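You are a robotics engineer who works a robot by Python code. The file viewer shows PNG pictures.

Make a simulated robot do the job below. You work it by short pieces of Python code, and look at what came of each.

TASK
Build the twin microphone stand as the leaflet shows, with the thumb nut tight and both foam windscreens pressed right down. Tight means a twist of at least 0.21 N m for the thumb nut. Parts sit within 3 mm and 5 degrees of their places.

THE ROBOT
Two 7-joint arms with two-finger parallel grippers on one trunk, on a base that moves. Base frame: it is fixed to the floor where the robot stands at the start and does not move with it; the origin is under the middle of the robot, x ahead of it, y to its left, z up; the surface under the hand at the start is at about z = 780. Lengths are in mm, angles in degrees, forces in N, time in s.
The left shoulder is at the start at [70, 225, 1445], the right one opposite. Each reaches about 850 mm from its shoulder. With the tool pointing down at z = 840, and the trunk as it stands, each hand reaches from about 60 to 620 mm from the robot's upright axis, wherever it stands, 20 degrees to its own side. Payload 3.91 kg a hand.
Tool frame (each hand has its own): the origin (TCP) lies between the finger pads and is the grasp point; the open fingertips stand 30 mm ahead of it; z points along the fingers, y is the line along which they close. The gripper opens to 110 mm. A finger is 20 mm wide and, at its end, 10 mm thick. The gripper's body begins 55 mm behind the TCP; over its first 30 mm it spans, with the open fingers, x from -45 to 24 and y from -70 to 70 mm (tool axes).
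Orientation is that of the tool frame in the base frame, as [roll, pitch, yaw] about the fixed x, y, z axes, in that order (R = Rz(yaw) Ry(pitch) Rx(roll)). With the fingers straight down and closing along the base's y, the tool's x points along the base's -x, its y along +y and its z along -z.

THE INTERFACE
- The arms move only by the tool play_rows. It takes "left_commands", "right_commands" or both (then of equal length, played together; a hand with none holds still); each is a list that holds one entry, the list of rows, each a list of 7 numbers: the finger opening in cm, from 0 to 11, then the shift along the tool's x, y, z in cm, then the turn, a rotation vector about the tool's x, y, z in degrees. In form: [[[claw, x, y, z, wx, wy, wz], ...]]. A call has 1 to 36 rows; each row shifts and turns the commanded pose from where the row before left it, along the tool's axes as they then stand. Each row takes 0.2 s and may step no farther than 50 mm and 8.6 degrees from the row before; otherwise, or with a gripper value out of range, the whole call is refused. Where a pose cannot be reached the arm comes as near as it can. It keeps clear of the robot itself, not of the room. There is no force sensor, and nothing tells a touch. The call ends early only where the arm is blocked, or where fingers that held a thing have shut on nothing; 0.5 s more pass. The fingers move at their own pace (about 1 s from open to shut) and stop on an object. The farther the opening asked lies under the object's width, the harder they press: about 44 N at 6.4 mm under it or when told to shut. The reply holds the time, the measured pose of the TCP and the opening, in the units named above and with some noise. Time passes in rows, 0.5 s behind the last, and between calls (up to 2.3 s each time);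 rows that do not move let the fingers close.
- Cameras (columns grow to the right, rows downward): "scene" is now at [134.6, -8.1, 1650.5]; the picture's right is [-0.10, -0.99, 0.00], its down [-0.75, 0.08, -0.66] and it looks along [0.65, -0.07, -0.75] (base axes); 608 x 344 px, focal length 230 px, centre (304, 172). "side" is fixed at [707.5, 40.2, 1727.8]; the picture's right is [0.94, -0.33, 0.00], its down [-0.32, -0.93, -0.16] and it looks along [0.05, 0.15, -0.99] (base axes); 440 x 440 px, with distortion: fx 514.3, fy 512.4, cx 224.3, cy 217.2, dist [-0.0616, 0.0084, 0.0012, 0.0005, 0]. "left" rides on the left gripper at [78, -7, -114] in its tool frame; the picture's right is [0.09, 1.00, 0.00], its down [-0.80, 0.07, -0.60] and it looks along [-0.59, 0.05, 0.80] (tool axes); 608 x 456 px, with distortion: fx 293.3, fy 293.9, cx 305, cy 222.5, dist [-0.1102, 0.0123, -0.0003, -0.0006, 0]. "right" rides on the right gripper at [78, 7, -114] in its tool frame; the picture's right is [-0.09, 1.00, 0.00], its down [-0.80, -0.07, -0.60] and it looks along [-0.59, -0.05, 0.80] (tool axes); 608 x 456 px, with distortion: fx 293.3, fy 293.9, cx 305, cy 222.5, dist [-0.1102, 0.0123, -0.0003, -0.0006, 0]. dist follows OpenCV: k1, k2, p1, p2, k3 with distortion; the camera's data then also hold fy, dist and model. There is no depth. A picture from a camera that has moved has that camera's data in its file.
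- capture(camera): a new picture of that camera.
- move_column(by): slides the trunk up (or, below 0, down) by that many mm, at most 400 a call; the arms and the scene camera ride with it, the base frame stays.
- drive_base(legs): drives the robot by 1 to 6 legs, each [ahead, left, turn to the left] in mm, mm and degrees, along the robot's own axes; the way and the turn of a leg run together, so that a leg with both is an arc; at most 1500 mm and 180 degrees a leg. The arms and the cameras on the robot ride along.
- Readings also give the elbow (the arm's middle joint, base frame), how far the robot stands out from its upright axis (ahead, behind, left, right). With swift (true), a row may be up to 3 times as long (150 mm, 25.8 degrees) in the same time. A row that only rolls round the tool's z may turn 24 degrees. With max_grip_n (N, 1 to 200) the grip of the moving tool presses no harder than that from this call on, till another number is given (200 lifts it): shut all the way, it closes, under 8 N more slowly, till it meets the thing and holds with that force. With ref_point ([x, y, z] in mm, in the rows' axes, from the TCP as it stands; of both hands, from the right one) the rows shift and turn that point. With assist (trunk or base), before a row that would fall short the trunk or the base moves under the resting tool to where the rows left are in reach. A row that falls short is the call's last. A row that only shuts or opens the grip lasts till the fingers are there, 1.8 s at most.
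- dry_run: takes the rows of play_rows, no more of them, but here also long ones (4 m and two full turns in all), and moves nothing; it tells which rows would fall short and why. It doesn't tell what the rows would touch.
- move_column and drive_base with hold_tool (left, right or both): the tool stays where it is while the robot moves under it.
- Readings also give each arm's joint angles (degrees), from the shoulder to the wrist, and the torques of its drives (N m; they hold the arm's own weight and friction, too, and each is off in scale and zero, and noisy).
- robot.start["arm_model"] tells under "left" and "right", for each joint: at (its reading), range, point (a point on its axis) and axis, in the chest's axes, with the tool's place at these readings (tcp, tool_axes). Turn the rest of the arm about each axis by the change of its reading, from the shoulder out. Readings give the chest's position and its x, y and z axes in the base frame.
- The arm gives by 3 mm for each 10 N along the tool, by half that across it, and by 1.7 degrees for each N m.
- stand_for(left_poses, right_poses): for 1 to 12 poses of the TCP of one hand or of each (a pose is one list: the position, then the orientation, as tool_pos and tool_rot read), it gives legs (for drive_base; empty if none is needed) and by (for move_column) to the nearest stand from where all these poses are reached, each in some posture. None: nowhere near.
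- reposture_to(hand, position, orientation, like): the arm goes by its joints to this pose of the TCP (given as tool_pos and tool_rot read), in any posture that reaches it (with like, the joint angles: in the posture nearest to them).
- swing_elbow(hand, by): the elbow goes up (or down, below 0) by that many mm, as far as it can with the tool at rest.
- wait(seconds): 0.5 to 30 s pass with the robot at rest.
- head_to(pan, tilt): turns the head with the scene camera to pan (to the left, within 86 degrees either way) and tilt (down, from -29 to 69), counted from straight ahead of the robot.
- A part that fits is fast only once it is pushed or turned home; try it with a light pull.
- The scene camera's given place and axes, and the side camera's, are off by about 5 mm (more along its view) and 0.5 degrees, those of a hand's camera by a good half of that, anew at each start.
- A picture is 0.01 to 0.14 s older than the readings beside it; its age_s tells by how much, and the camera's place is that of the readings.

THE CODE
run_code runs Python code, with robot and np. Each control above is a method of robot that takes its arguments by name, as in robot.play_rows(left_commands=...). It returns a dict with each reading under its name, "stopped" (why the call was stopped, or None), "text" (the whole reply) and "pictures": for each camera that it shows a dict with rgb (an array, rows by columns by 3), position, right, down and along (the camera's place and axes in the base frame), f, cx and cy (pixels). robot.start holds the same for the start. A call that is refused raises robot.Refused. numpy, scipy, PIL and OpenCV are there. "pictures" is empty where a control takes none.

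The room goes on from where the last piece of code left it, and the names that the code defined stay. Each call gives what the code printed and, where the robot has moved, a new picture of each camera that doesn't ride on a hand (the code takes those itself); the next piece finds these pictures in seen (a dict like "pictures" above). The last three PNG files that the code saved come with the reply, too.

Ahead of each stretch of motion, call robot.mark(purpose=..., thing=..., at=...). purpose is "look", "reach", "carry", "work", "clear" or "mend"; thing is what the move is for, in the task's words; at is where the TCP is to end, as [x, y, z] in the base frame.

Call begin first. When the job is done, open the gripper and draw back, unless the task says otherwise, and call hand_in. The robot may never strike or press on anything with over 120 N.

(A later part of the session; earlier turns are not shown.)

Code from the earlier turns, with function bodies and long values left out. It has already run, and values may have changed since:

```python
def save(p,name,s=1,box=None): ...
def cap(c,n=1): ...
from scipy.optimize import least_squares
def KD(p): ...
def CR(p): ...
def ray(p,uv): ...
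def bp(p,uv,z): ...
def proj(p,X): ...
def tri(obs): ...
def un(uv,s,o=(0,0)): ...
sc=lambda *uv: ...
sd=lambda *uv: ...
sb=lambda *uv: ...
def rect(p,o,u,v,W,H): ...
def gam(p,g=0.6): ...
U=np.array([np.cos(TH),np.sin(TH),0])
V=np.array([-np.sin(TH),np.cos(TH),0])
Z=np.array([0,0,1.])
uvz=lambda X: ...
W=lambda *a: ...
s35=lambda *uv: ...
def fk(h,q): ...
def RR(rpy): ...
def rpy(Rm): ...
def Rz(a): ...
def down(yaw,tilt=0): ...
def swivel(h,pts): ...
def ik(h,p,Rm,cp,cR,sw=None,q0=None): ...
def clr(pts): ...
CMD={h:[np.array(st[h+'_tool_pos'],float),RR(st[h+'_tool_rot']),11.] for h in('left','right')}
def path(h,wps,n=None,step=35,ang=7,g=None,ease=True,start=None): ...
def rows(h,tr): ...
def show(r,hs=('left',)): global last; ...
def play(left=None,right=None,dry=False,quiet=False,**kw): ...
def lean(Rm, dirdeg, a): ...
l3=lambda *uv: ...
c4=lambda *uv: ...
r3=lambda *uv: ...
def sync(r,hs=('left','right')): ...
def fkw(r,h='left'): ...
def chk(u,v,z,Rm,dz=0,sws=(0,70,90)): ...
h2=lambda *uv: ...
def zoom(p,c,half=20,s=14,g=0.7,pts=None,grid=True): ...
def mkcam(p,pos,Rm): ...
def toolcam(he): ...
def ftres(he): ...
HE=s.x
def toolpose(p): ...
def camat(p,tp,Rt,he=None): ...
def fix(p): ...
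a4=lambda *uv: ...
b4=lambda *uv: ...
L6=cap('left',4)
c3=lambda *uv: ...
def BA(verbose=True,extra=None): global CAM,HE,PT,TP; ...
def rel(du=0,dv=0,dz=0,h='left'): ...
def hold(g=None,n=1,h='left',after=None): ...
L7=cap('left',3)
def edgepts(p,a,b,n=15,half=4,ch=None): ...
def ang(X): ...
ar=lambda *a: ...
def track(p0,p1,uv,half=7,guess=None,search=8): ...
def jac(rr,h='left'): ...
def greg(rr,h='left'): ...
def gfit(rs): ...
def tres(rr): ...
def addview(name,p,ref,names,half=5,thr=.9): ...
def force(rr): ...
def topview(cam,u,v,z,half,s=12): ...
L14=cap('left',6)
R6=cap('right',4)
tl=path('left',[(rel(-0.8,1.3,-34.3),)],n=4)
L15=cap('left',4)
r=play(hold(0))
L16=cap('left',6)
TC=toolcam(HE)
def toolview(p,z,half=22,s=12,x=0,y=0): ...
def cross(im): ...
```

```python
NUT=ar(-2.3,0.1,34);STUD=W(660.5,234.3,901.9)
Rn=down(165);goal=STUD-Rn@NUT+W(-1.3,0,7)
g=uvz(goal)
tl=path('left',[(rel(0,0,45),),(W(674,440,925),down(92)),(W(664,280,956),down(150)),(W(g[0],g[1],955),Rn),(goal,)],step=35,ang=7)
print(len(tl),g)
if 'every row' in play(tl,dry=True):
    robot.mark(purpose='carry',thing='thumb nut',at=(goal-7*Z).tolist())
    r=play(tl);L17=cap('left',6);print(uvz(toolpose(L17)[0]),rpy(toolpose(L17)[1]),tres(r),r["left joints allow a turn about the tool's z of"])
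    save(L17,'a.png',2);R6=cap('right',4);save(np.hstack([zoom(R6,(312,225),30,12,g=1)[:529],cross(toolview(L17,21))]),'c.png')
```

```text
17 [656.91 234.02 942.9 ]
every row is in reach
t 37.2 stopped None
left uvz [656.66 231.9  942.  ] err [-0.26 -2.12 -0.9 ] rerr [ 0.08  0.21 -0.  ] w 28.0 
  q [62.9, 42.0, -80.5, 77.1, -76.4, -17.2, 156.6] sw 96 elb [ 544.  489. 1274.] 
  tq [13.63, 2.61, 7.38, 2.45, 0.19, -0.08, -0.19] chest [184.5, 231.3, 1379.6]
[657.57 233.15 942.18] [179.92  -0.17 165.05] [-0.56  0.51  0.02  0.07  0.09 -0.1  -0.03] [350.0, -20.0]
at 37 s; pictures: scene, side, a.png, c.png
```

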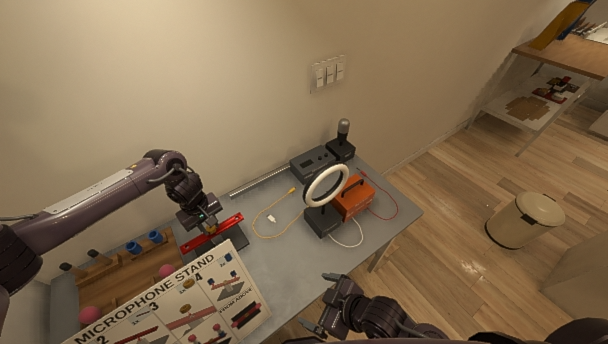

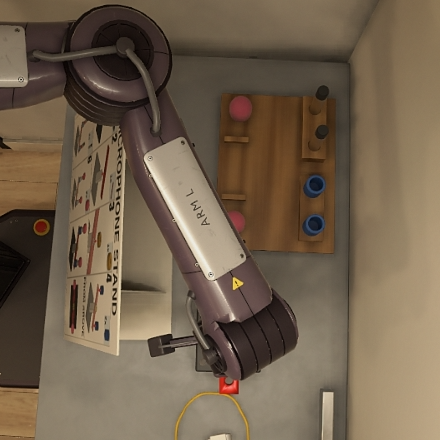

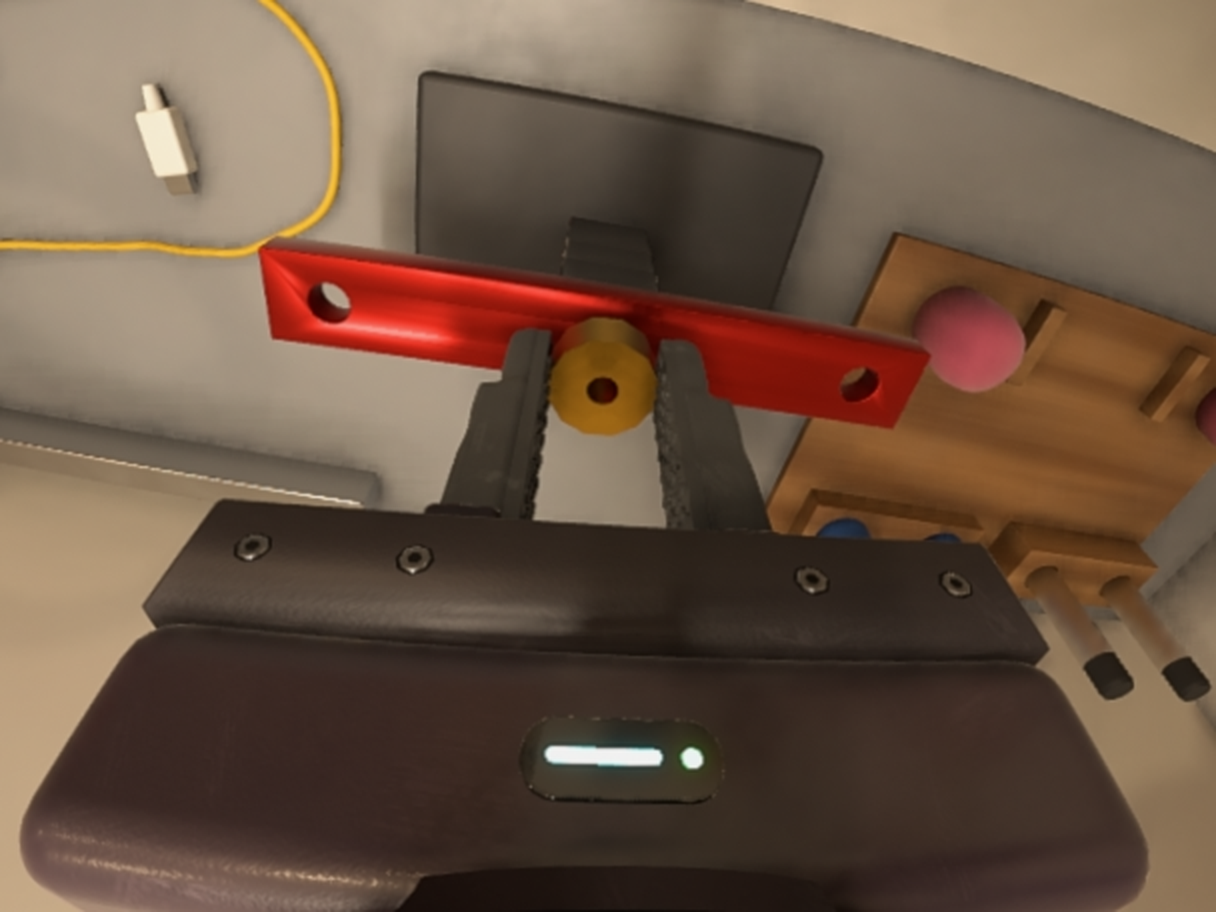

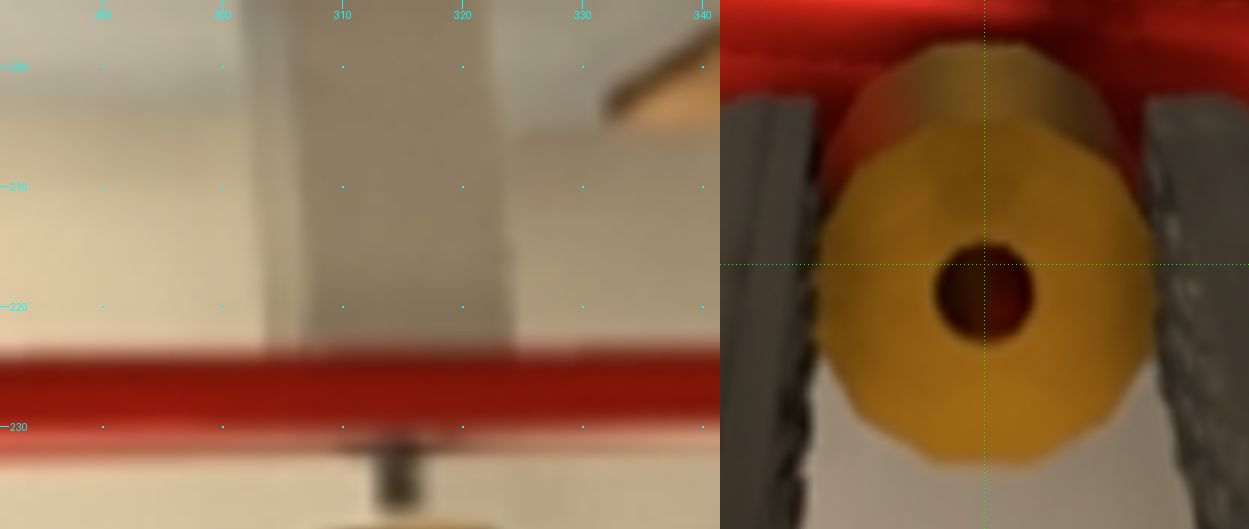

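```python
from scipy.ndimage import map_coordinates,spline_filter
def profs(p,xy):
    im=p['rgb'].astype(float)
    return np.array([map_coordinates(im[...,k],[xy[...,1],xy[...,0]],order=3,mode='nearest') for k in range(3)])
def snap(p,uv,nn,half=2.5,ch=None,sign=0):
    s=np.arange(-half,half+.01,.1);xy=uv[:,None]+s[None,:,None]*nn[:,None];pr=profs(p,xy)
    if ch is None: g=np.linalg.norm(np.gradient(pr,axis=2),axis=0)
    else:
        g=np.gradient(np.tensordot(ch,pr,1),axis=1);g=np.abs(g) if sign==0 else np.maximum(g*sign,1e-6)
    k=g.argmax(1);gm=g.max(1);w=np.maximum(g-.3*gm[:,None],0)*(np.abs(s[None]-s[k][:,None])<1.2)
    return uv+nn*((w@s)/w.sum(1))[:,None],gm*10
def circ(cam,c,r,a0=0,a1=360,n=48,half=2.5,ch=None,sign=0,fixr=False,it=3):
    c=np.array(c,float);t=np.radians(np.linspace(a0,a1,n,endpoint=False));d=np.c_[np.cos(t),np.sin(t),0*t]
    for i in range(it):
        uv=proj(cam,c+r*d);tg_=proj(cam,c+r*d+.05*np.c_[-d[:,1],d[:,0],0*t])-uv;nn=np.c_[tg_[:,1],-tg_[:,0]];nn/=np.linalg.norm(nn,axis=1)[:,None]
        nn*=np.sign(((uv-proj(cam,c))*nn).sum(1))[:,None]
        e,gm=snap(cam,uv,nn,half if i==0 else min(half,1.8),ch,sign);X=bp(cam,e,c[2]);w=np.minimum(gm/np.median(gm),1)
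        s=least_squares(lambda x:w*(np.linalg.norm(X[:,:2]-x[:2],axis=1)-(r if fixr else x[2])),[c[0],c[1],r],loss='soft_l1',f_scale=.15)
        c[:2]=s.x[:2];r=r if fixr else s.x[2]
    return c,r,np.std(s.fun)
A=fix(L17);zb=889.5;tp,Rt=toolpose(L17)
hs=[]
for uv in(h2(329,302),h2(859,384)):
    c,r_,e=circ(A,bp(A,uv,zb),6,ch=[1,-1.2,0]);print(uvz(c),r_,e);hs.append(c)
print('mid',uvz(np.mean(hs,0)),np.linalg.norm(hs[0]-hs[1]))
cs=uvz(bp(A,np.array([h2(259,249),h2(273,338),h2(893,428),h2(930,353)]),zb));print(cs,cs.mean(0))
tc=mkcam(L17,TC['position'],CR(TC));c,r_,e=circ(tc,[-2.3,0,21],4.2);print(c,r_,e)
print('nut bottom',uvz(tp+Rt@ar(c[0],c[1],35)))
save(np.hstack([cross(topview(A,*uvz(h),20,14)) for h in hs]),'a.png');save(zoom(R6,(314,235),20,14,g=1),'b.png')
print(uvz(bp(CAM['4'],a4(597,17),798)),uvz(bp(CAM['6'],c3(588,678),798)),uvz(bp(CAM['6'],np.array([c3(594,294),c3(646,297),c3(590,385),c3(640,388)]),798)).mean(0))
```

```text
[661.06 149.17 889.5 ] 6.49494498856537 0.2043648549707047
[661.74 320.09 889.5 ] 6.352540972321965 0.12901858971560531
mid [661.4  234.63 889.5 ] 170.92476874585174
[[646.77 129.54 889.5 ]
 [675.85 129.65 889.5 ]
 [676.49 340.27 889.5 ]
 [646.45 339.59 889.5 ]] [661.39 234.76 889.5 ]
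[-2.38  0.03 21.  ] 4.146585016659439 0.051490061465548284
nut bottom [659.83 233.41 907.17]
[757.27 622.38 798.  ] [747.78 452.81 798.  ] [752.24 537.9  798.  ]
at 37 s; pictures: a.png, b.png
```

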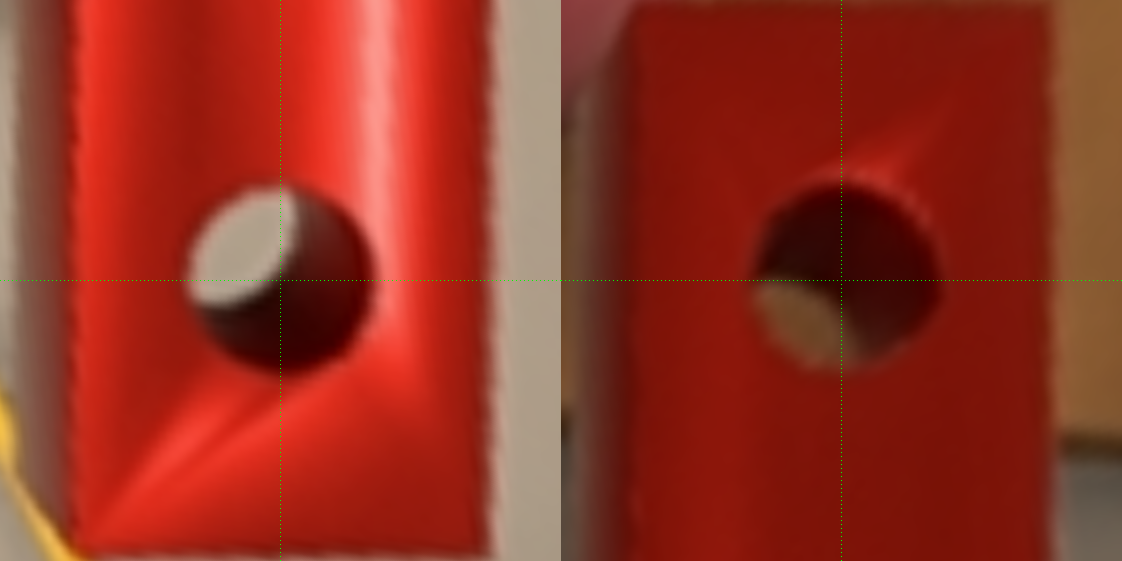

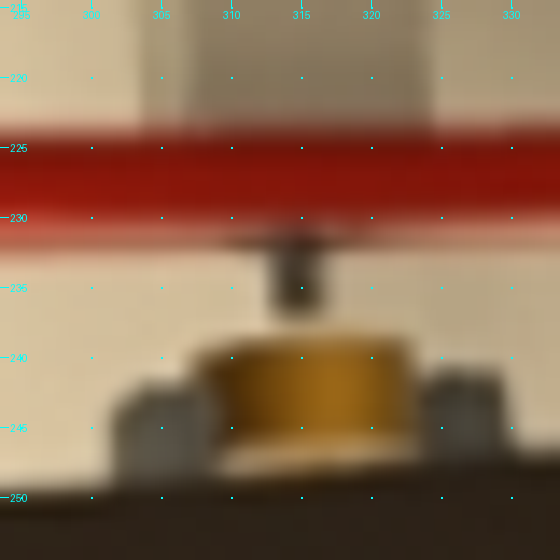

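```python
NUT=ar(-2.38,0.03,35)
HOLE=[W(660.6,149.6,890.4),W(661.3,319.6,890.4)]
def barfit(p,show_=True):
    A=fix(p);tp,Rt=toolpose(p);o=A['position'];hs=[]
    for h in HOLE:
        c,r_,e=circ(A,h,6.4,ch=[1,-1.2,0],half=4,sign=1);hs.append(c)
        if abs(r_-6.4)>.4 or e>.3: print('poor hole',r_,e)
    k=170/np.linalg.norm(hs[0]-hs[1]);hs=[o+(h-o)*k for h in hs];m=np.mean(hs,0);d=uvz(hs[1]-hs[0])
    if show_: print('bar mid',uvz(m),'ang',round(np.degrees(np.arctan2(d[0],d[1])),2),'nut-bar',uvz(tp+Rt@NUT-m))
    return m,hs
barfit(L17)
r=play(path('left',[(rel(1.0,1.3,-3.3),)],n=2));L18=cap('left',6);barfit(L18);print(force(r))
```

```text
bar mid [661.02 234.55 890.42] ang 0.19 nut-bar [-1.19 -1.13 16.75]
t 38.1 stopped None
left uvz [658.44 233.16 938.2 ] err [ 0.52 -2.16 -1.4 ] rerr [ 0.08  0.21 -0.  ] w 28.0 
  q [62.6, 42.0, -80.6, 76.7, -76.0, -17.2, 156.1] sw 96 elb [ 544.  490. 1276.] 
  tq [13.74, 2.44, 7.3, 2.43, 0.18, -0.04, -0.16] chest [184.2, 231.2, 1379.6]
bar mid [661.38 233.89 890.85] ang 0.18 nut-bar [-0.55  0.06 13.68]
[ 0.38 -0.1  -0.95]
at 38 s; pictures: scene, side
```

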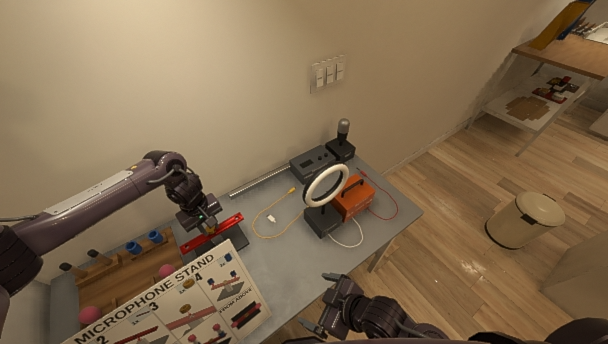

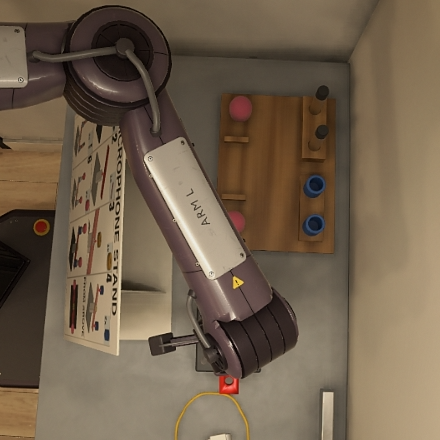

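```python
r=play(path('left',[(rel(0.45,0.1,-5.0),)],n=3));L19=cap('left',6);barfit(L19);print(force(r))
R6=cap('right',4);save(np.hstack([zoom(R6,(314,235),20,14,g=1)[:529],cross(toolview(L19,21))]),'c.png')
```

```text
t 39.0 stopped None
left uvz [658.3  233.86 934.4 ] err [-0.07 -1.56 -0.2 ] rerr [ 0.08  0.31 -0.  ] w 27.0 
  q [62.3, 41.7, -80.7, 75.7, -75.4, -17.1, 155.4] sw 96 elb [ 544.  489. 1274.] 
  tq [14.46, 2.71, 7.34, 2.24, 0.13, -0.31, -0.12] chest [184.1, 230.9, 1379.5]
bar mid [660.64 234.3  889.54] ang 0.14 nut-bar [0.17 0.17 9.27]
[ 1.33  0.56 -0.06]
at 39 s; pictures: scene, side, c.png
```

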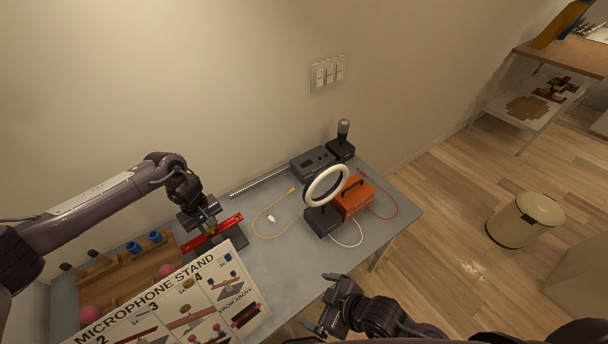

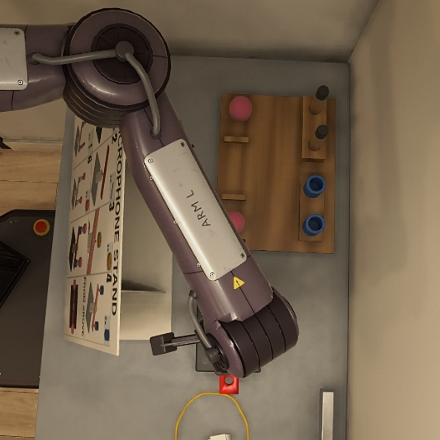

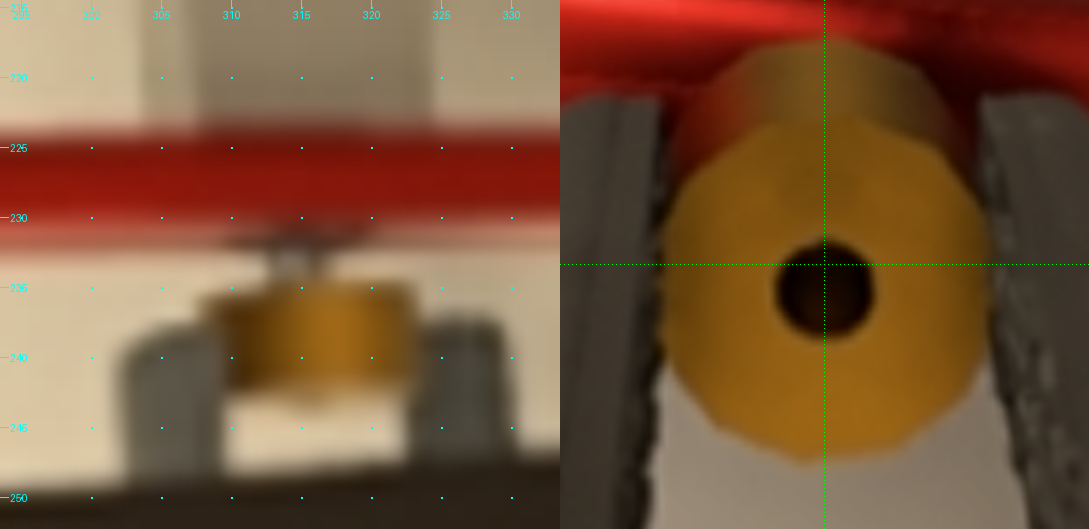

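```python
def twist(deg,dz,n,ref,g=None,ease=True,start=None):
    p,Rm,g0=start or CMD['left'];c=p+Rm@ref;w=np.ones(n)
    if ease and n>=4: w[0]=w[-1]=.45
    t=np.cumsum(w)/w.sum();out=[]
    for s in t:
        Rq=Rm@Rz(deg*s);out.append((c-Rq@ref+Rm[:,2]*dz*s,Rq,g0 if g is None else g))
    return out
robot.mark(purpose='work',thing='thumb nut',at=rel(0,0,-2).tolist())
tl=twist(180,2.0,10,NUT)
play(twist(318,3,16,NUT),dry=True)
try:
    r=play(tl)
except robot.Refused as e:
    print('refused',e)
L20=cap('left',6);barfit(L20);print(force(last),tres(last))
R6=cap('right',4);save(np.hstack([zoom(R6,(314,235),20,14,g=1)[:529],cross(toolview(L20,21))]),'c.png');save(L20,'a.png',2)
```

```text
every row is in reach
t 41.5 stopped None
left uvz [662.76 233.85 931.8 ] err [-0.35 -2.01 -0.8 ] rerr [-0.24  0.48 -0.1 ] w 27.0 
  q [80.8, 39.8, -111.8, 78.4, -61.4, -1.2, -15.1] sw 118 elb [ 561.  467. 1333.] 
  tq [15.64, 2.61, 5.94, -2.19, -0.69, -1.07, -0.13] chest [183.4, 230.3, 1380.5]
bar mid [660.25 234.11 889.89] ang 0.36 nut-bar [-0.03 -0.21  6.76]
[3.74 4.28 1.02] [ 0.9   1.52 -1.01 -2.28 -0.82 -1.01  0.03]
at 41 s; pictures: scene, side, c.png, a.png
```

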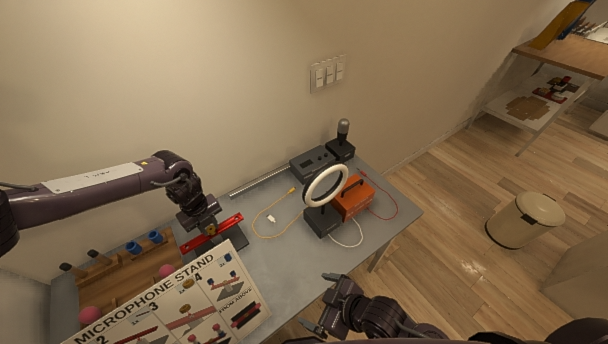

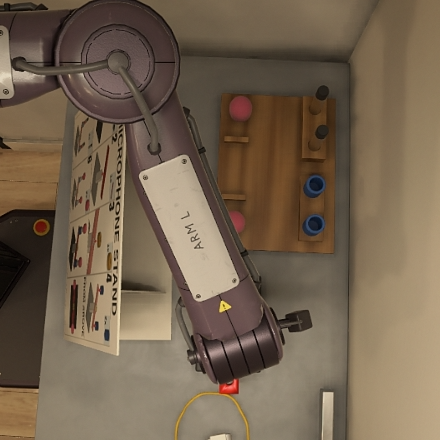

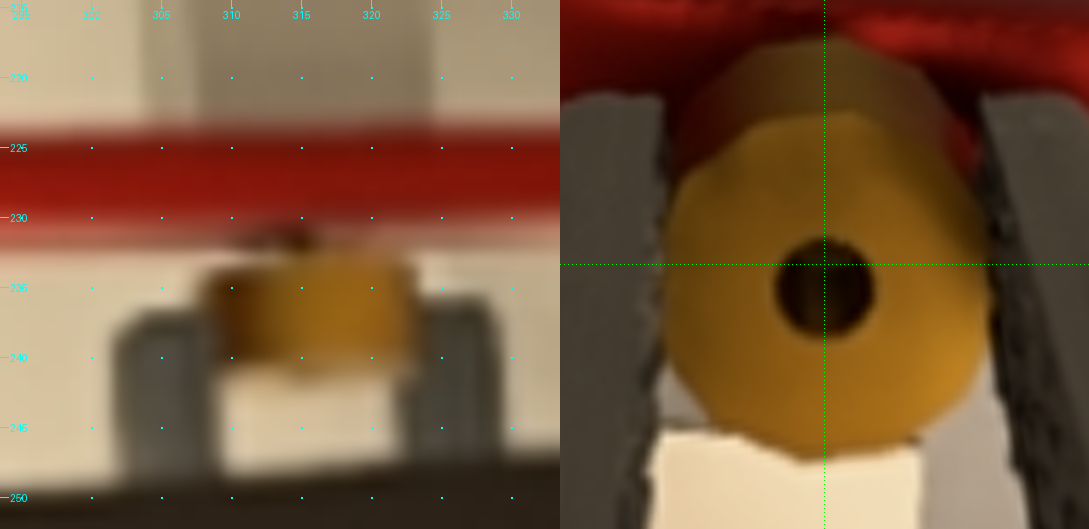

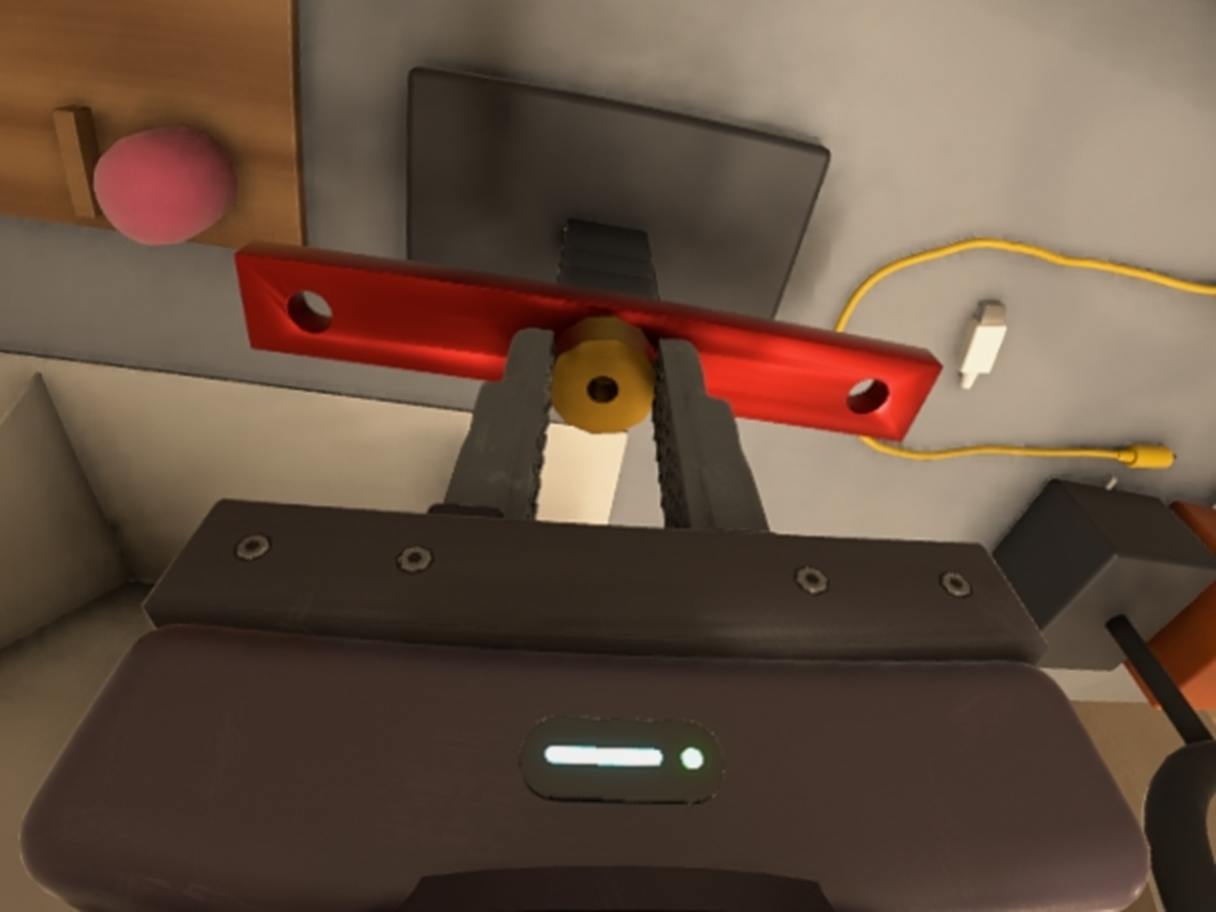

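```python
print(last["left joints allow a turn about the tool's z of"])
def shifted(tl,d,k=3): return [(p+W(d)*min(1,(i+1)/k),Rm,g) for i,(p,Rm,g) in enumerate(tl)]
tl=shifted(twist(150,2.3,9,NUT),ar(-.6,-.6,0))
if 'every' in play(tl,dry=True):
    r=play(tl)
    L21=cap('left',6);print(force(last),tres(last),last["left joints allow a turn about the tool's z of"]);tp,Rt=toolpose(L21);print(uvz(tp+Rt@NUT))
    R6=cap('right',4);save(np.hstack([zoom(R6,(314,235),20,14,g=1)[:529],cross(toolview(L21,21))]),'c.png');save(L21,'a.png',2)
```

```text
[170.0, -200.0]
every row is in reach
t 43.7 stopped None
left uvz [658.66 233.14 931.3 ] err [ 0.47 -0.53  1.  ] rerr [ 0.22  0.03 -0.2 ] w 26.8 
  q [93.1, 33.5, -133.5, 82.1, -48.9, 7.8, -154.2] sw 134 elb [ 566.  435. 1382.] 
  tq [15.03, 1.08, 4.59, -3.09, -0.03, -0.52, -0.21] chest [183.4, 230.8, 1380.3]
[ 3.07  1.14 -2.22] [ 0.1   0.67 -1.37 -1.74 -0.16 -0.54 -0.05] [20.0, -350.0]
[659.89 235.01 894.77]
at 44 s; pictures: scene, side, c.png, a.png
```

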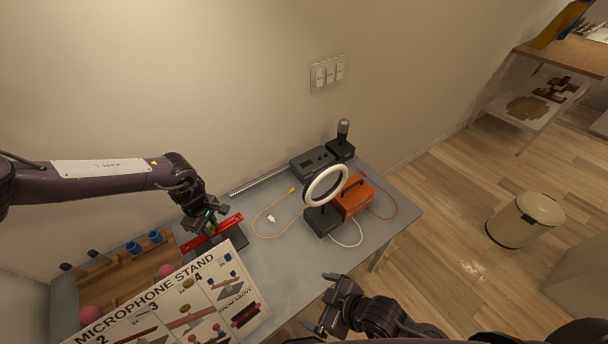

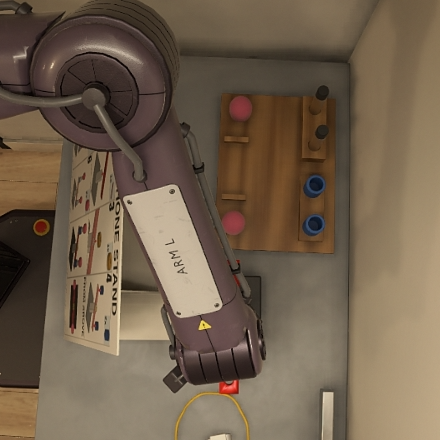

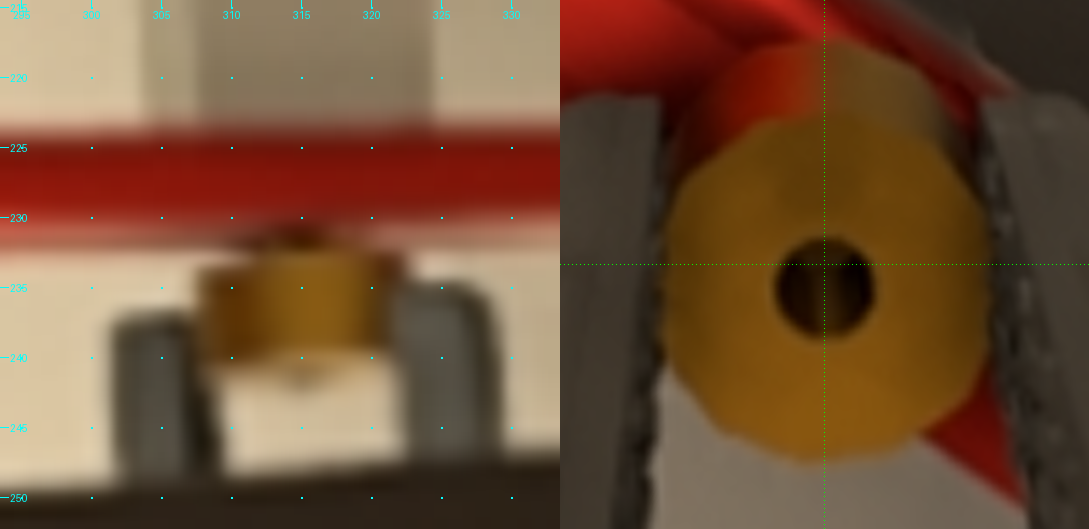

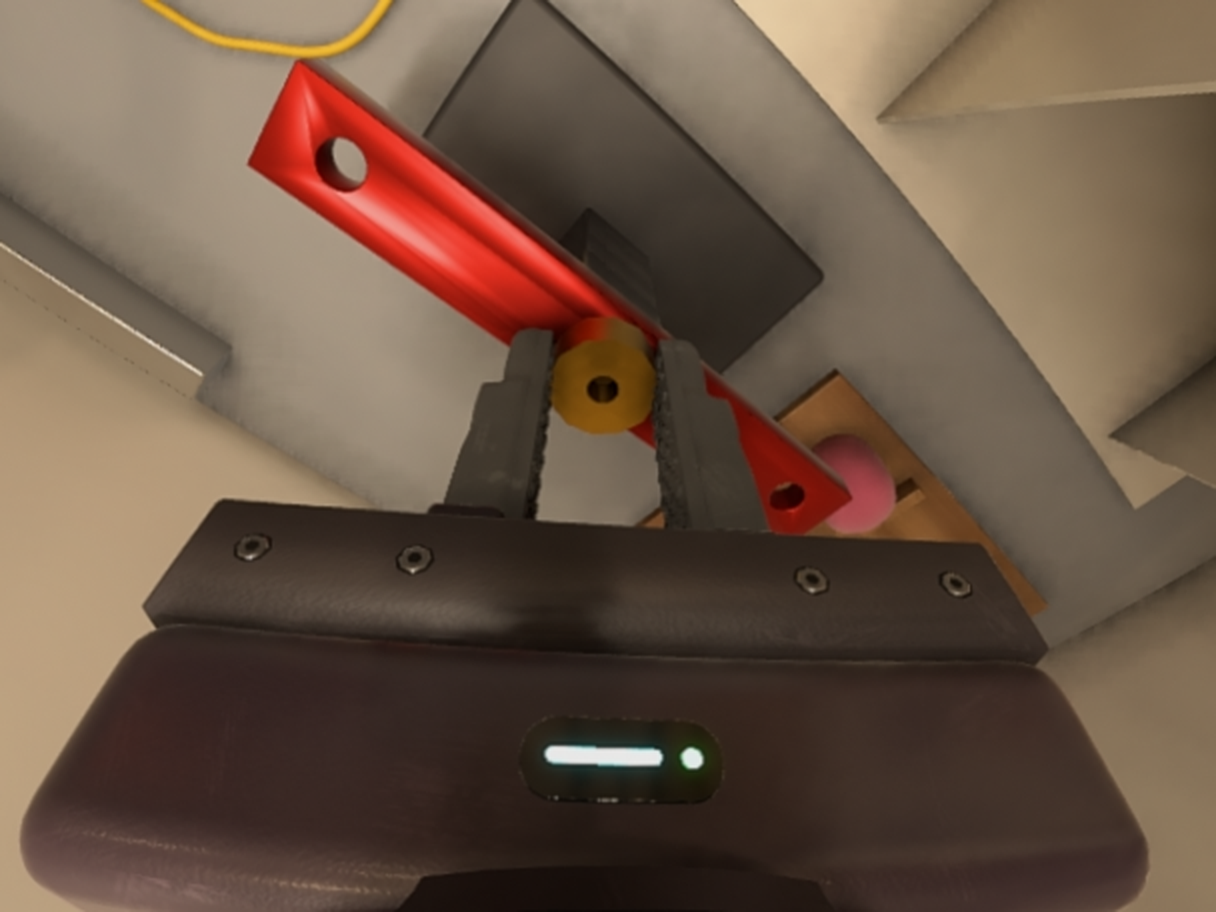

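```python
def nutfit(p,z=21):
    tc=mkcam(p,TC['position'],CR(TC));c,r_,e=circ(tc,[NUT[0],NUT[1],z],4.15,half=4,ch=[1,1,0],sign=1);print('nut in tool',c,round(r_,2),round(e,2));return c
for p in(L17,L18,L19,L20,L21): barfit(p);nutfit(p)
```

```text
bar mid [661.02 234.55 890.42] ang 0.19 nut-bar [-1.19 -1.13 16.75]
nut in tool [-2.37  0.03 21.  ] 4.13 0.05
bar mid [661.38 233.89 890.85] ang 0.18 nut-bar [-0.55  0.06 13.68]
nut in tool [-2.37  0.06 21.  ] 4.15 0.05
bar mid [660.64 234.3  889.54] ang 0.14 nut-bar [0.17 0.17 9.27]
nut in tool [-2.19  0.07 21.  ] 4.06 0.07
bar mid [660.25 234.11 889.89] ang 0.36 nut-bar [-0.03 -0.21  6.76]
nut in tool [-2.03  0.04 21.  ] 4.12 0.04
bar mid [660.38 235.39 888.38] ang 0.6 nut-bar [-0.48 -0.38  6.39]
nut in tool [-2.01  0.05 21.  ] 4.14 0.05
at 44 s; pictures: none, as the robot has not moved
```

```python
NUT=ar(-2.1,0.05,35)
r=play(hold(3.9));Lx=cap('left',3);barfit(Lx);c=nutfit(Lx,20)
p,Rm,_=CMD['left'];axis=p+Rm@NUT
tl=twist(-345,0,16,NUT)
tl=[(q+Rq@ar(NUT[0],0,0)*min(1,(i+1)/8)+W(-.4,0,1.3)*min(1,(i+1)/8),Rq,g) for i,(q,Rq,g) in enumerate(tl)]
if 'every' in play(tl,dry=True):
    r=play(tl);NUT=ar(0,0,35);L22=cap('left',4);barfit(L22);nutfit(L22);print(force(r),tres(r),r["left joints allow a turn about the tool's z of"])
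    save(np.hstack([cross(toolview(Lx,21)),cross(toolview(L22,21))]),'c.png')
```

```text
t 45.4 stopped None
left uvz [659.31 234.   928.7 ] err [ 1.11  0.34 -1.6 ] rerr [0.03 0.14 0.4 ] w 38.7 
  q [92.8, 33.4, -133.5, 81.7, -48.8, 7.8, -154.0] sw 134 elb [ 570.  434. 1382.] 
  tq [14.54, 0.14, 5.92, -1.85, 0.16, -0.09, -0.13] chest [184.4, 230.7, 1380.6]
bar mid [660.05 235.22 889.53] ang 0.18 nut-bar [ 0.88 -0.05  4.45]
nut in tool [-0.86  0.43 20.  ] 4.15 0.04
every row is in reach
t 49.2 stopped None
left uvz [661.05 233.56 931.8 ] err [ 1.54 -1.29  0.2 ] rerr [-0.16  0.15  0.5 ] w 38.7 
  q [58.0, 41.0, -73.8, 74.3, -77.5, -21.0, 168.3] sw 91 elb [ 537.  487. 1256.] 
  tq [13.55, 2.72, 6.82, 2.98, 0.15, 0.05, -0.12] chest [184.2, 231.0, 1380.3]
bar mid [661.09 234.95 889.8 ] ang 0.37 nut-bar [-0.25  0.69  5.93]
nut in tool [ 0.85 -0.83 21.  ] 4.16 0.03
[-0.01 -0.07 -1.24] [-0.6   0.34 -0.36  0.09  0.04  0.03  0.04] [360.0, -10.0]
at 49 s; pictures: scene, side, c.png
```

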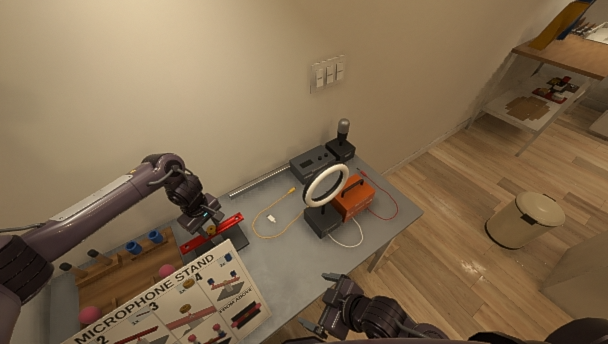

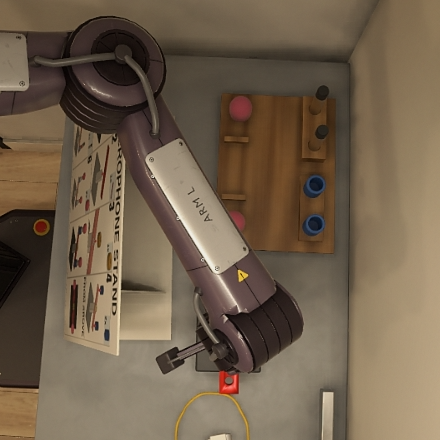

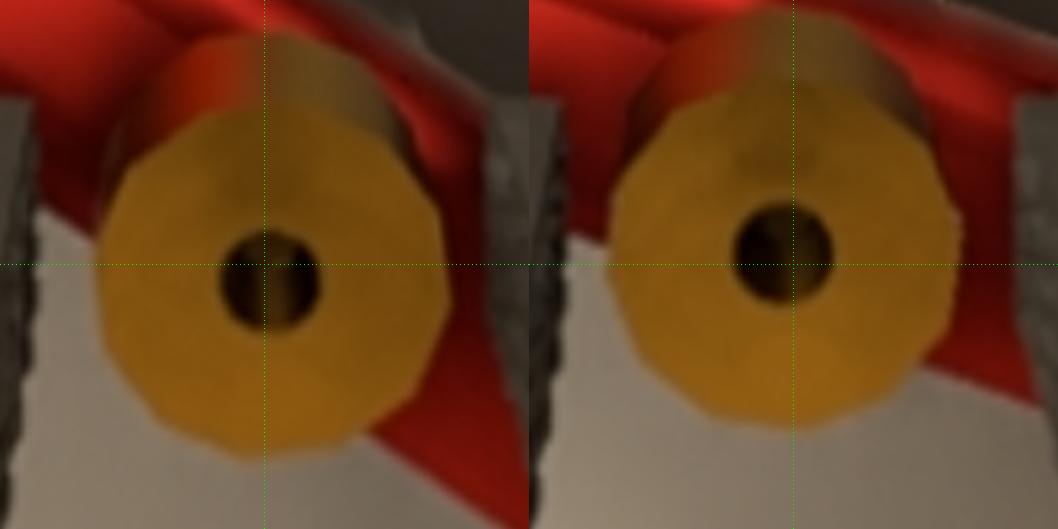

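```python
def nutgap(p):
    m,hs=barfit(p,False);tp,Rt=toolpose(p);tc=mkcam(p,TC['position'],CR(TC));c,r_,e=circ(tc,[0,0,21],4.15,half=4,ch=[1,1,0],sign=1)
    o=tp+Rt@TC['position'];d=tp+Rt@c-o;k=((m-o)[:2]@d[:2])/(d[:2]@d[:2]);print('nut top over bar',round((o+k*d-m)[2],2),'hole',c[:2],round(r_,2))
for p in(L19,L20,L21,Lx,L22):nutgap(p)
r=play(hold(0));La=cap('left',3);barfit(La);nutgap(La);print(force(r))
tl=shifted(twist(348,2.2,16,NUT),ar(-.2,-.4,0))
if 'every' in play(tl,dry=True):
    r=play(tl);Lb=cap('left',3);barfit(Lb);nutgap(Lb);print(force(r),tres(r),r["left joints allow a turn about the tool's z of"])
    save(np.hstack([cross(toolview(La,21)),cross(toolview(Lb,21))]),'c.png')
```

```text
nut top over bar 23.41 hole [-2.19  0.07] 4.06
nut top over bar 20.09 hole [-2.03  0.04] 4.12
nut top over bar 18.74 hole [-2.01  0.05] 4.14
nut top over bar 18.46 hole [-1.46  0.48] 4.18
nut top over bar 18.52 hole [ 0.85 -0.83] 4.16
t 49.9 stopped None
left uvz [661.61 234.39 931.9 ] err [ 2.1  -0.45  0.3 ] rerr [-0.07  0.19  0.  ] w 28.7 
  q [58.1, 41.0, -73.8, 74.3, -77.4, -20.8, 167.8] sw 91 elb [ 539.  489. 1258.] 
  tq [13.32, 3.14, 6.73, 2.97, -0.07, 0.01, -0.21] chest [184.3, 230.8, 1380.3]
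bar mid [661.29 235.17 888.59] ang 0.2 nut-bar [ 0.38 -0.14  6.85]
nut top over bar 18.44 hole [1.72 0.03] 4.09
[-0.34  0.79 -0.86]
every row is in reach
t 53.5 stopped None
left uvz [662.37 234.03 930.3 ] err [ 3.06 -0.42  0.9 ] rerr [-0.   0.  -0.2] w 28.6 
  q [92.1, 34.6, -131.6, 81.8, -50.0, 6.9, -158.8] sw 133 elb [ 569.  441. 1379.] 
  tq [13.29, -0.1, 4.81, -0.12, -0.16, 0.5, -0.21] chest [184.3, 230.2, 1380.5]
bar mid [660.45 235.43 890.15] ang 1.11 nut-bar [0.34 0.04 5.78]
nut top over bar 17.31 hole [1.71 0.05] 4.12
[-2.57  0.74 -1.72] [-1.6  -0.55 -1.28  1.1  -0.3   0.48 -0.05] [20.0, -350.0]
at 53 s; pictures: scene, side, c.png
```

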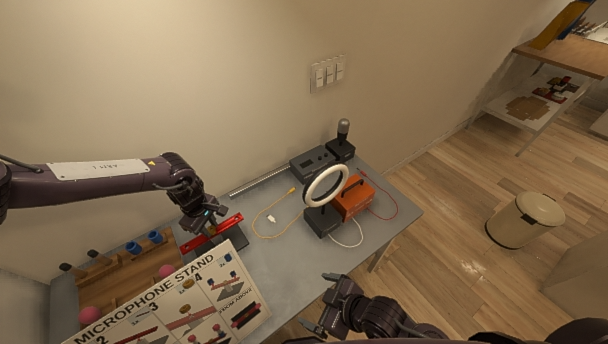

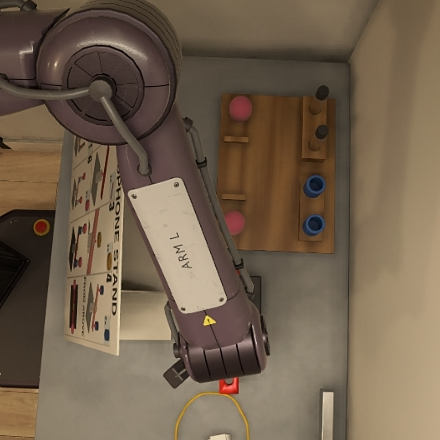

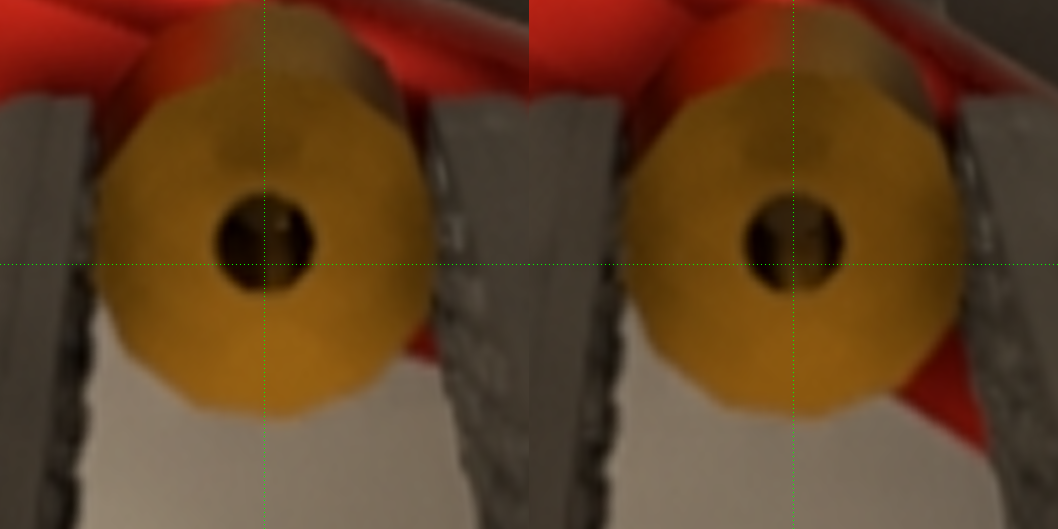

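```python
def stroke(dz_back,grip,deg=348,feed=1.2,d=(0,0),back=348):
    global La,Lb
    tl=hold(3.9);tl+=shifted(twist(-back,0,16,NUT,start=tl[-1]),ar(d[0],d[1],dz_back),8)
    if 'every' not in play(tl,dry=True): return
    r=play(tl)
    if r['stopped']: return
    r=play(hold(0),max_grip_n=grip);La=cap('left',3);barfit(La);nutgap(La);print(force(r),tres(r))
    if r['left_gripper_width']>31.5: print('not closed');return
    tl=twist(deg,feed,max(3,int(np.ceil(deg/23.5+1.1))),NUT)
    r=play(tl);Lb=cap('left',3);print(force(r),tres(r));barfit(Lb);nutgap(Lb)
    save(np.hstack([cross(toolview(La,21)),cross(toolview(Lb,21))]),'c.png')
stroke(-1.0,6,d=(0,.3))
```

```text
every row is in reach
t 57.8 stopped None
left uvz [659.57 235.05 930.6 ] err [0.26 0.3  2.2 ] rerr [-0.2   0.25  0.4 ] w 38.6 
  q [55.8, 40.5, -70.5, 73.7, -78.3, -22.8, 166.9] sw 89 elb [ 532.  490. 1249.] 
  tq [13.59, 2.52, 6.96, 2.44, 0.22, 0.01, -0.18] chest [184.3, 231.0, 1380.7]
t 58.9 stopped None
left uvz [661.39 234.1  929.3 ] err [ 2.08 -0.64  0.9 ] rerr [0.03 0.22 0.5 ] w 29.4 
  q [56.0, 40.3, -70.6, 73.4, -78.5, -22.9, 167.0] sw 89 elb [ 533.  489. 1250.] 
  tq [13.44, 3.29, 6.73, 2.9, -0.18, -0.13, -0.17] chest [184.3, 230.6, 1380.7]
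bar mid [660.11 236.58 888.43] ang 0.33 nut-bar [ 0.09 -0.24  4.53]
nut top over bar 17.03 hole [0.88 0.1 ] 4.17
[-0.01  1.38 -0.5 ] [-0.69  0.83 -0.36 -0.23 -0.29 -0.15 -0.01]
t 62.5 stopped None
left uvz [660.4  234.81 928.7 ] err [1.09 0.07 1.5 ] rerr [-0.07  0.31 -0.  ] w 28.5 
  q [91.9, 33.9, -132.8, 81.1, -48.7, 7.7, -158.2] sw 134 elb [ 567.  439. 1379.] 
  tq [14.78, 0.01, 5.69, -1.63, -0.03, 0.22, -0.2] chest [184.7, 230.6, 1380.6]
[-0.73  0.47  0.63] [-0.14 -0.46 -0.26 -0.33 -0.17  0.2  -0.04]
bar mid [661.51 235.78 889.35] ang 1.08 nut-bar [-0.33 -0.4   2.42]
nut top over bar 15.94 hole [-0.16  0.08] 4.18
at 62 s; pictures: scene, side, c.png
```

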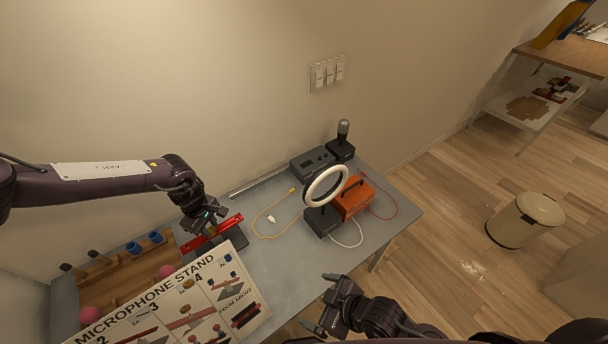

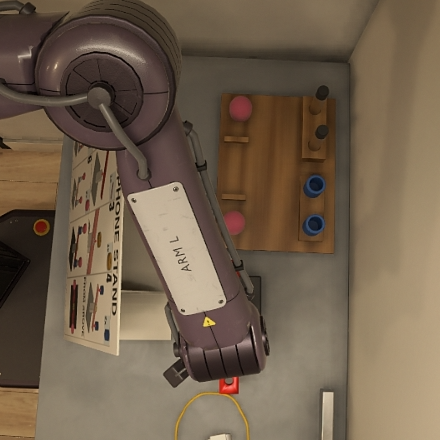

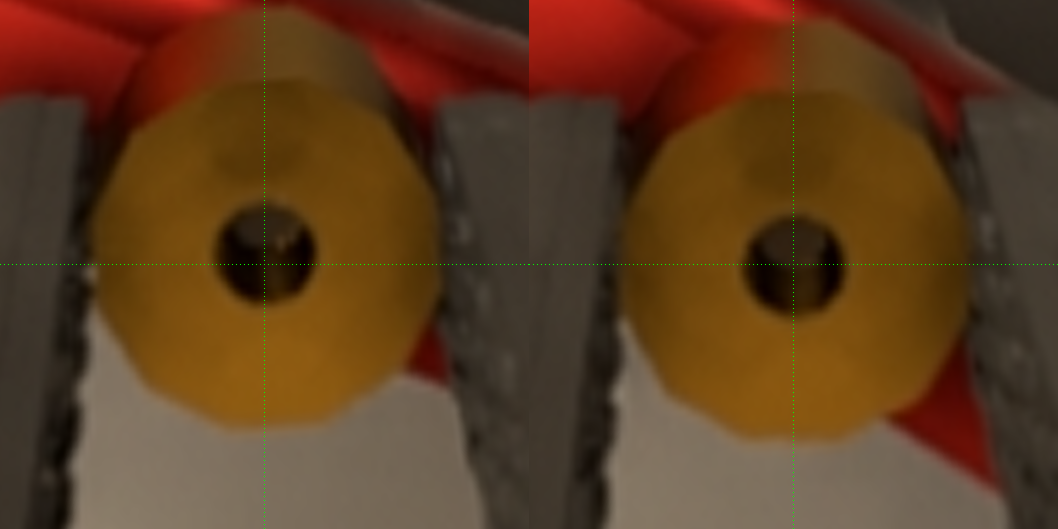

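```python
stroke(0,6)
```

```text
every row is in reach
t 66.8 stopped None
left uvz [660.74 235.04 928.4 ] err [1.43 0.29 1.2 ] rerr [-0.03  0.09  0.5 ] w 38.9 
  q [54.4, 40.3, -68.6, 73.4, -78.5, -24.2, 166.3] sw 88 elb [ 529.  490. 1246.] 
  tq [13.42, 3.1, 6.65, 3.55, 0.24, -0.02, -0.19] chest [185.3, 230.6, 1381.1]
t 67.9 stopped None
left uvz [660.06 234.27 928.7 ] err [ 0.75 -0.48  1.5 ] rerr [-0.35  0.09 -0.2 ] w 29.6 
  q [54.5, 40.2, -68.7, 73.2, -78.4, -24.0, 165.6] sw 88 elb [ 532.  488. 1247.] 
  tq [13.28, 2.98, 6.17, 2.84, -0.55, 0.0, -0.17] chest [184.2, 229.7, 1380.3]
bar mid [661.17 235.08 889.76] ang 0.19 nut-bar [ 0.31 -0.19  2.39]
nut top over bar 15.95 hole [0.52 0.1 ] 4.18
[-1.38  2.21  0.1 ] [-0.77  0.44 -0.87 -0.45 -0.67 -0.03 -0.01]
t 71.5 stopped None
left uvz [659.32 233.37 926.8 ] err [ 0.01 -1.38  0.8 ] rerr [-0.16  0.26 -0.1 ] w 28.8 
  q [92.1, 33.7, -132.9, 81.3, -48.7, 7.7, -158.1] sw 134 elb [ 568.  439. 1376.] 
  tq [15.09, 0.85, 5.18, -1.87, -0.22, -0.22, -0.2] chest [182.9, 230.4, 1379.6]
[1.   1.49 0.08] [ 0.16  0.39 -0.78 -0.57 -0.36 -0.24 -0.04]
bar mid [661.92 235.26 889.71] ang 0.97 nut-bar [-1.27 -0.91  1.48]
nut top over bar 15.03 hole [-1.24  0.13] 4.2
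at 71 s; pictures: scene, side, c.png
```

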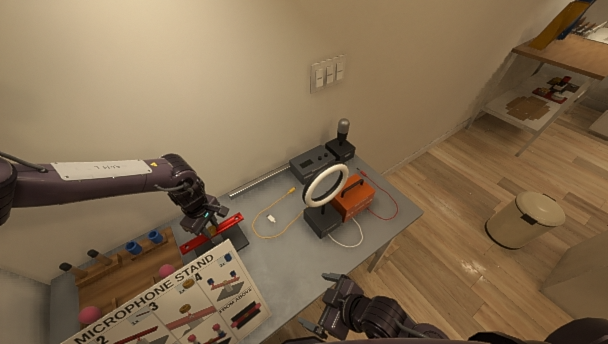

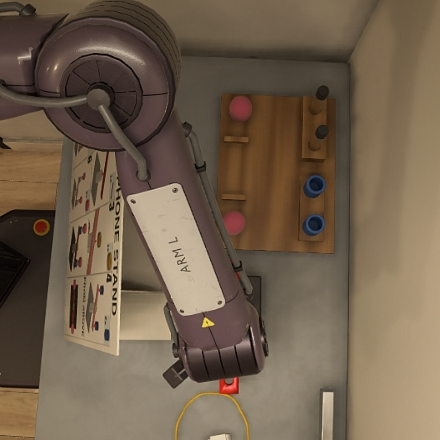

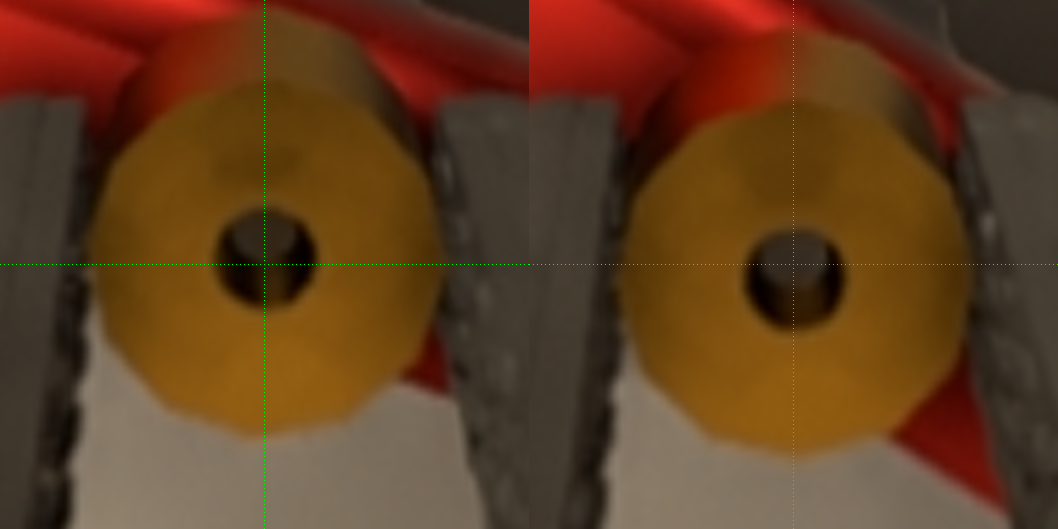

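```python
stroke(0,6,deg=195,feed=.7)
```

```text
every row is in reach
t 75.9 stopped None
left uvz [660.4 234.5 926.7] err [ 1.09 -0.25  0.7 ] rerr [-0.07  0.19 -0.1 ] w 38.8 
  q [54.4, 40.1, -68.5, 73.1, -78.7, -24.2, 165.7] sw 87 elb [ 534.  485. 1247.] 
  tq [13.69, 2.43, 7.06, 2.99, -0.02, 0.1, -0.12] chest [183.4, 230.4, 1380.2]
t 77.1 stopped None
left uvz [659.54 233.03 926.1 ] err [ 0.23 -1.72  0.1 ] rerr [-0.2   0.57  0.2 ] w 29.6 
  q [54.4, 39.9, -68.3, 72.7, -78.8, -23.9, 165.7] sw 87 elb [ 532.  485. 1247.] 
  tq [13.4, 3.34, 5.88, 2.26, 0.04, -0.39, -0.2] chest [182.9, 230.0, 1380.3]
bar mid [660.64 235.04 889.54] ang 0.16 nut-bar [-0.93 -0.51  1.68]
nut top over bar 14.94 hole [-0.5  0.1] 4.19
[ 1.59  1.32 -3.  ] [-0.69  0.81 -1.13 -1.06 -0.07 -0.42 -0.04]
t 79.6 stopped None
left uvz [661.18 233.5  924.4 ] err [ 1.87 -1.25 -0.9 ] rerr [-0.02  0.3   0.1 ] w 29.1 
  q [73.1, 40.8, -100.0, 76.5, -66.6, -7.4, -19.2] sw 110 elb [ 556.  474. 1308.] 
  tq [14.03, 1.25, 6.99, 0.89, -0.09, 0.15, -0.08] chest [185.4, 230.2, 1380.0]
[-1.11  0.36 -0.01] [-0.55 -0.28 -0.16 -0.1  -0.22  0.21  0.08]
bar mid [659.64 233.5  890.02] ang 0.35 nut-bar [ 0.88 -0.13  0.27]
nut top over bar 15.46 hole [-1.66  0.1 ] 4.21
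at 80 s; pictures: scene, side, c.png
```

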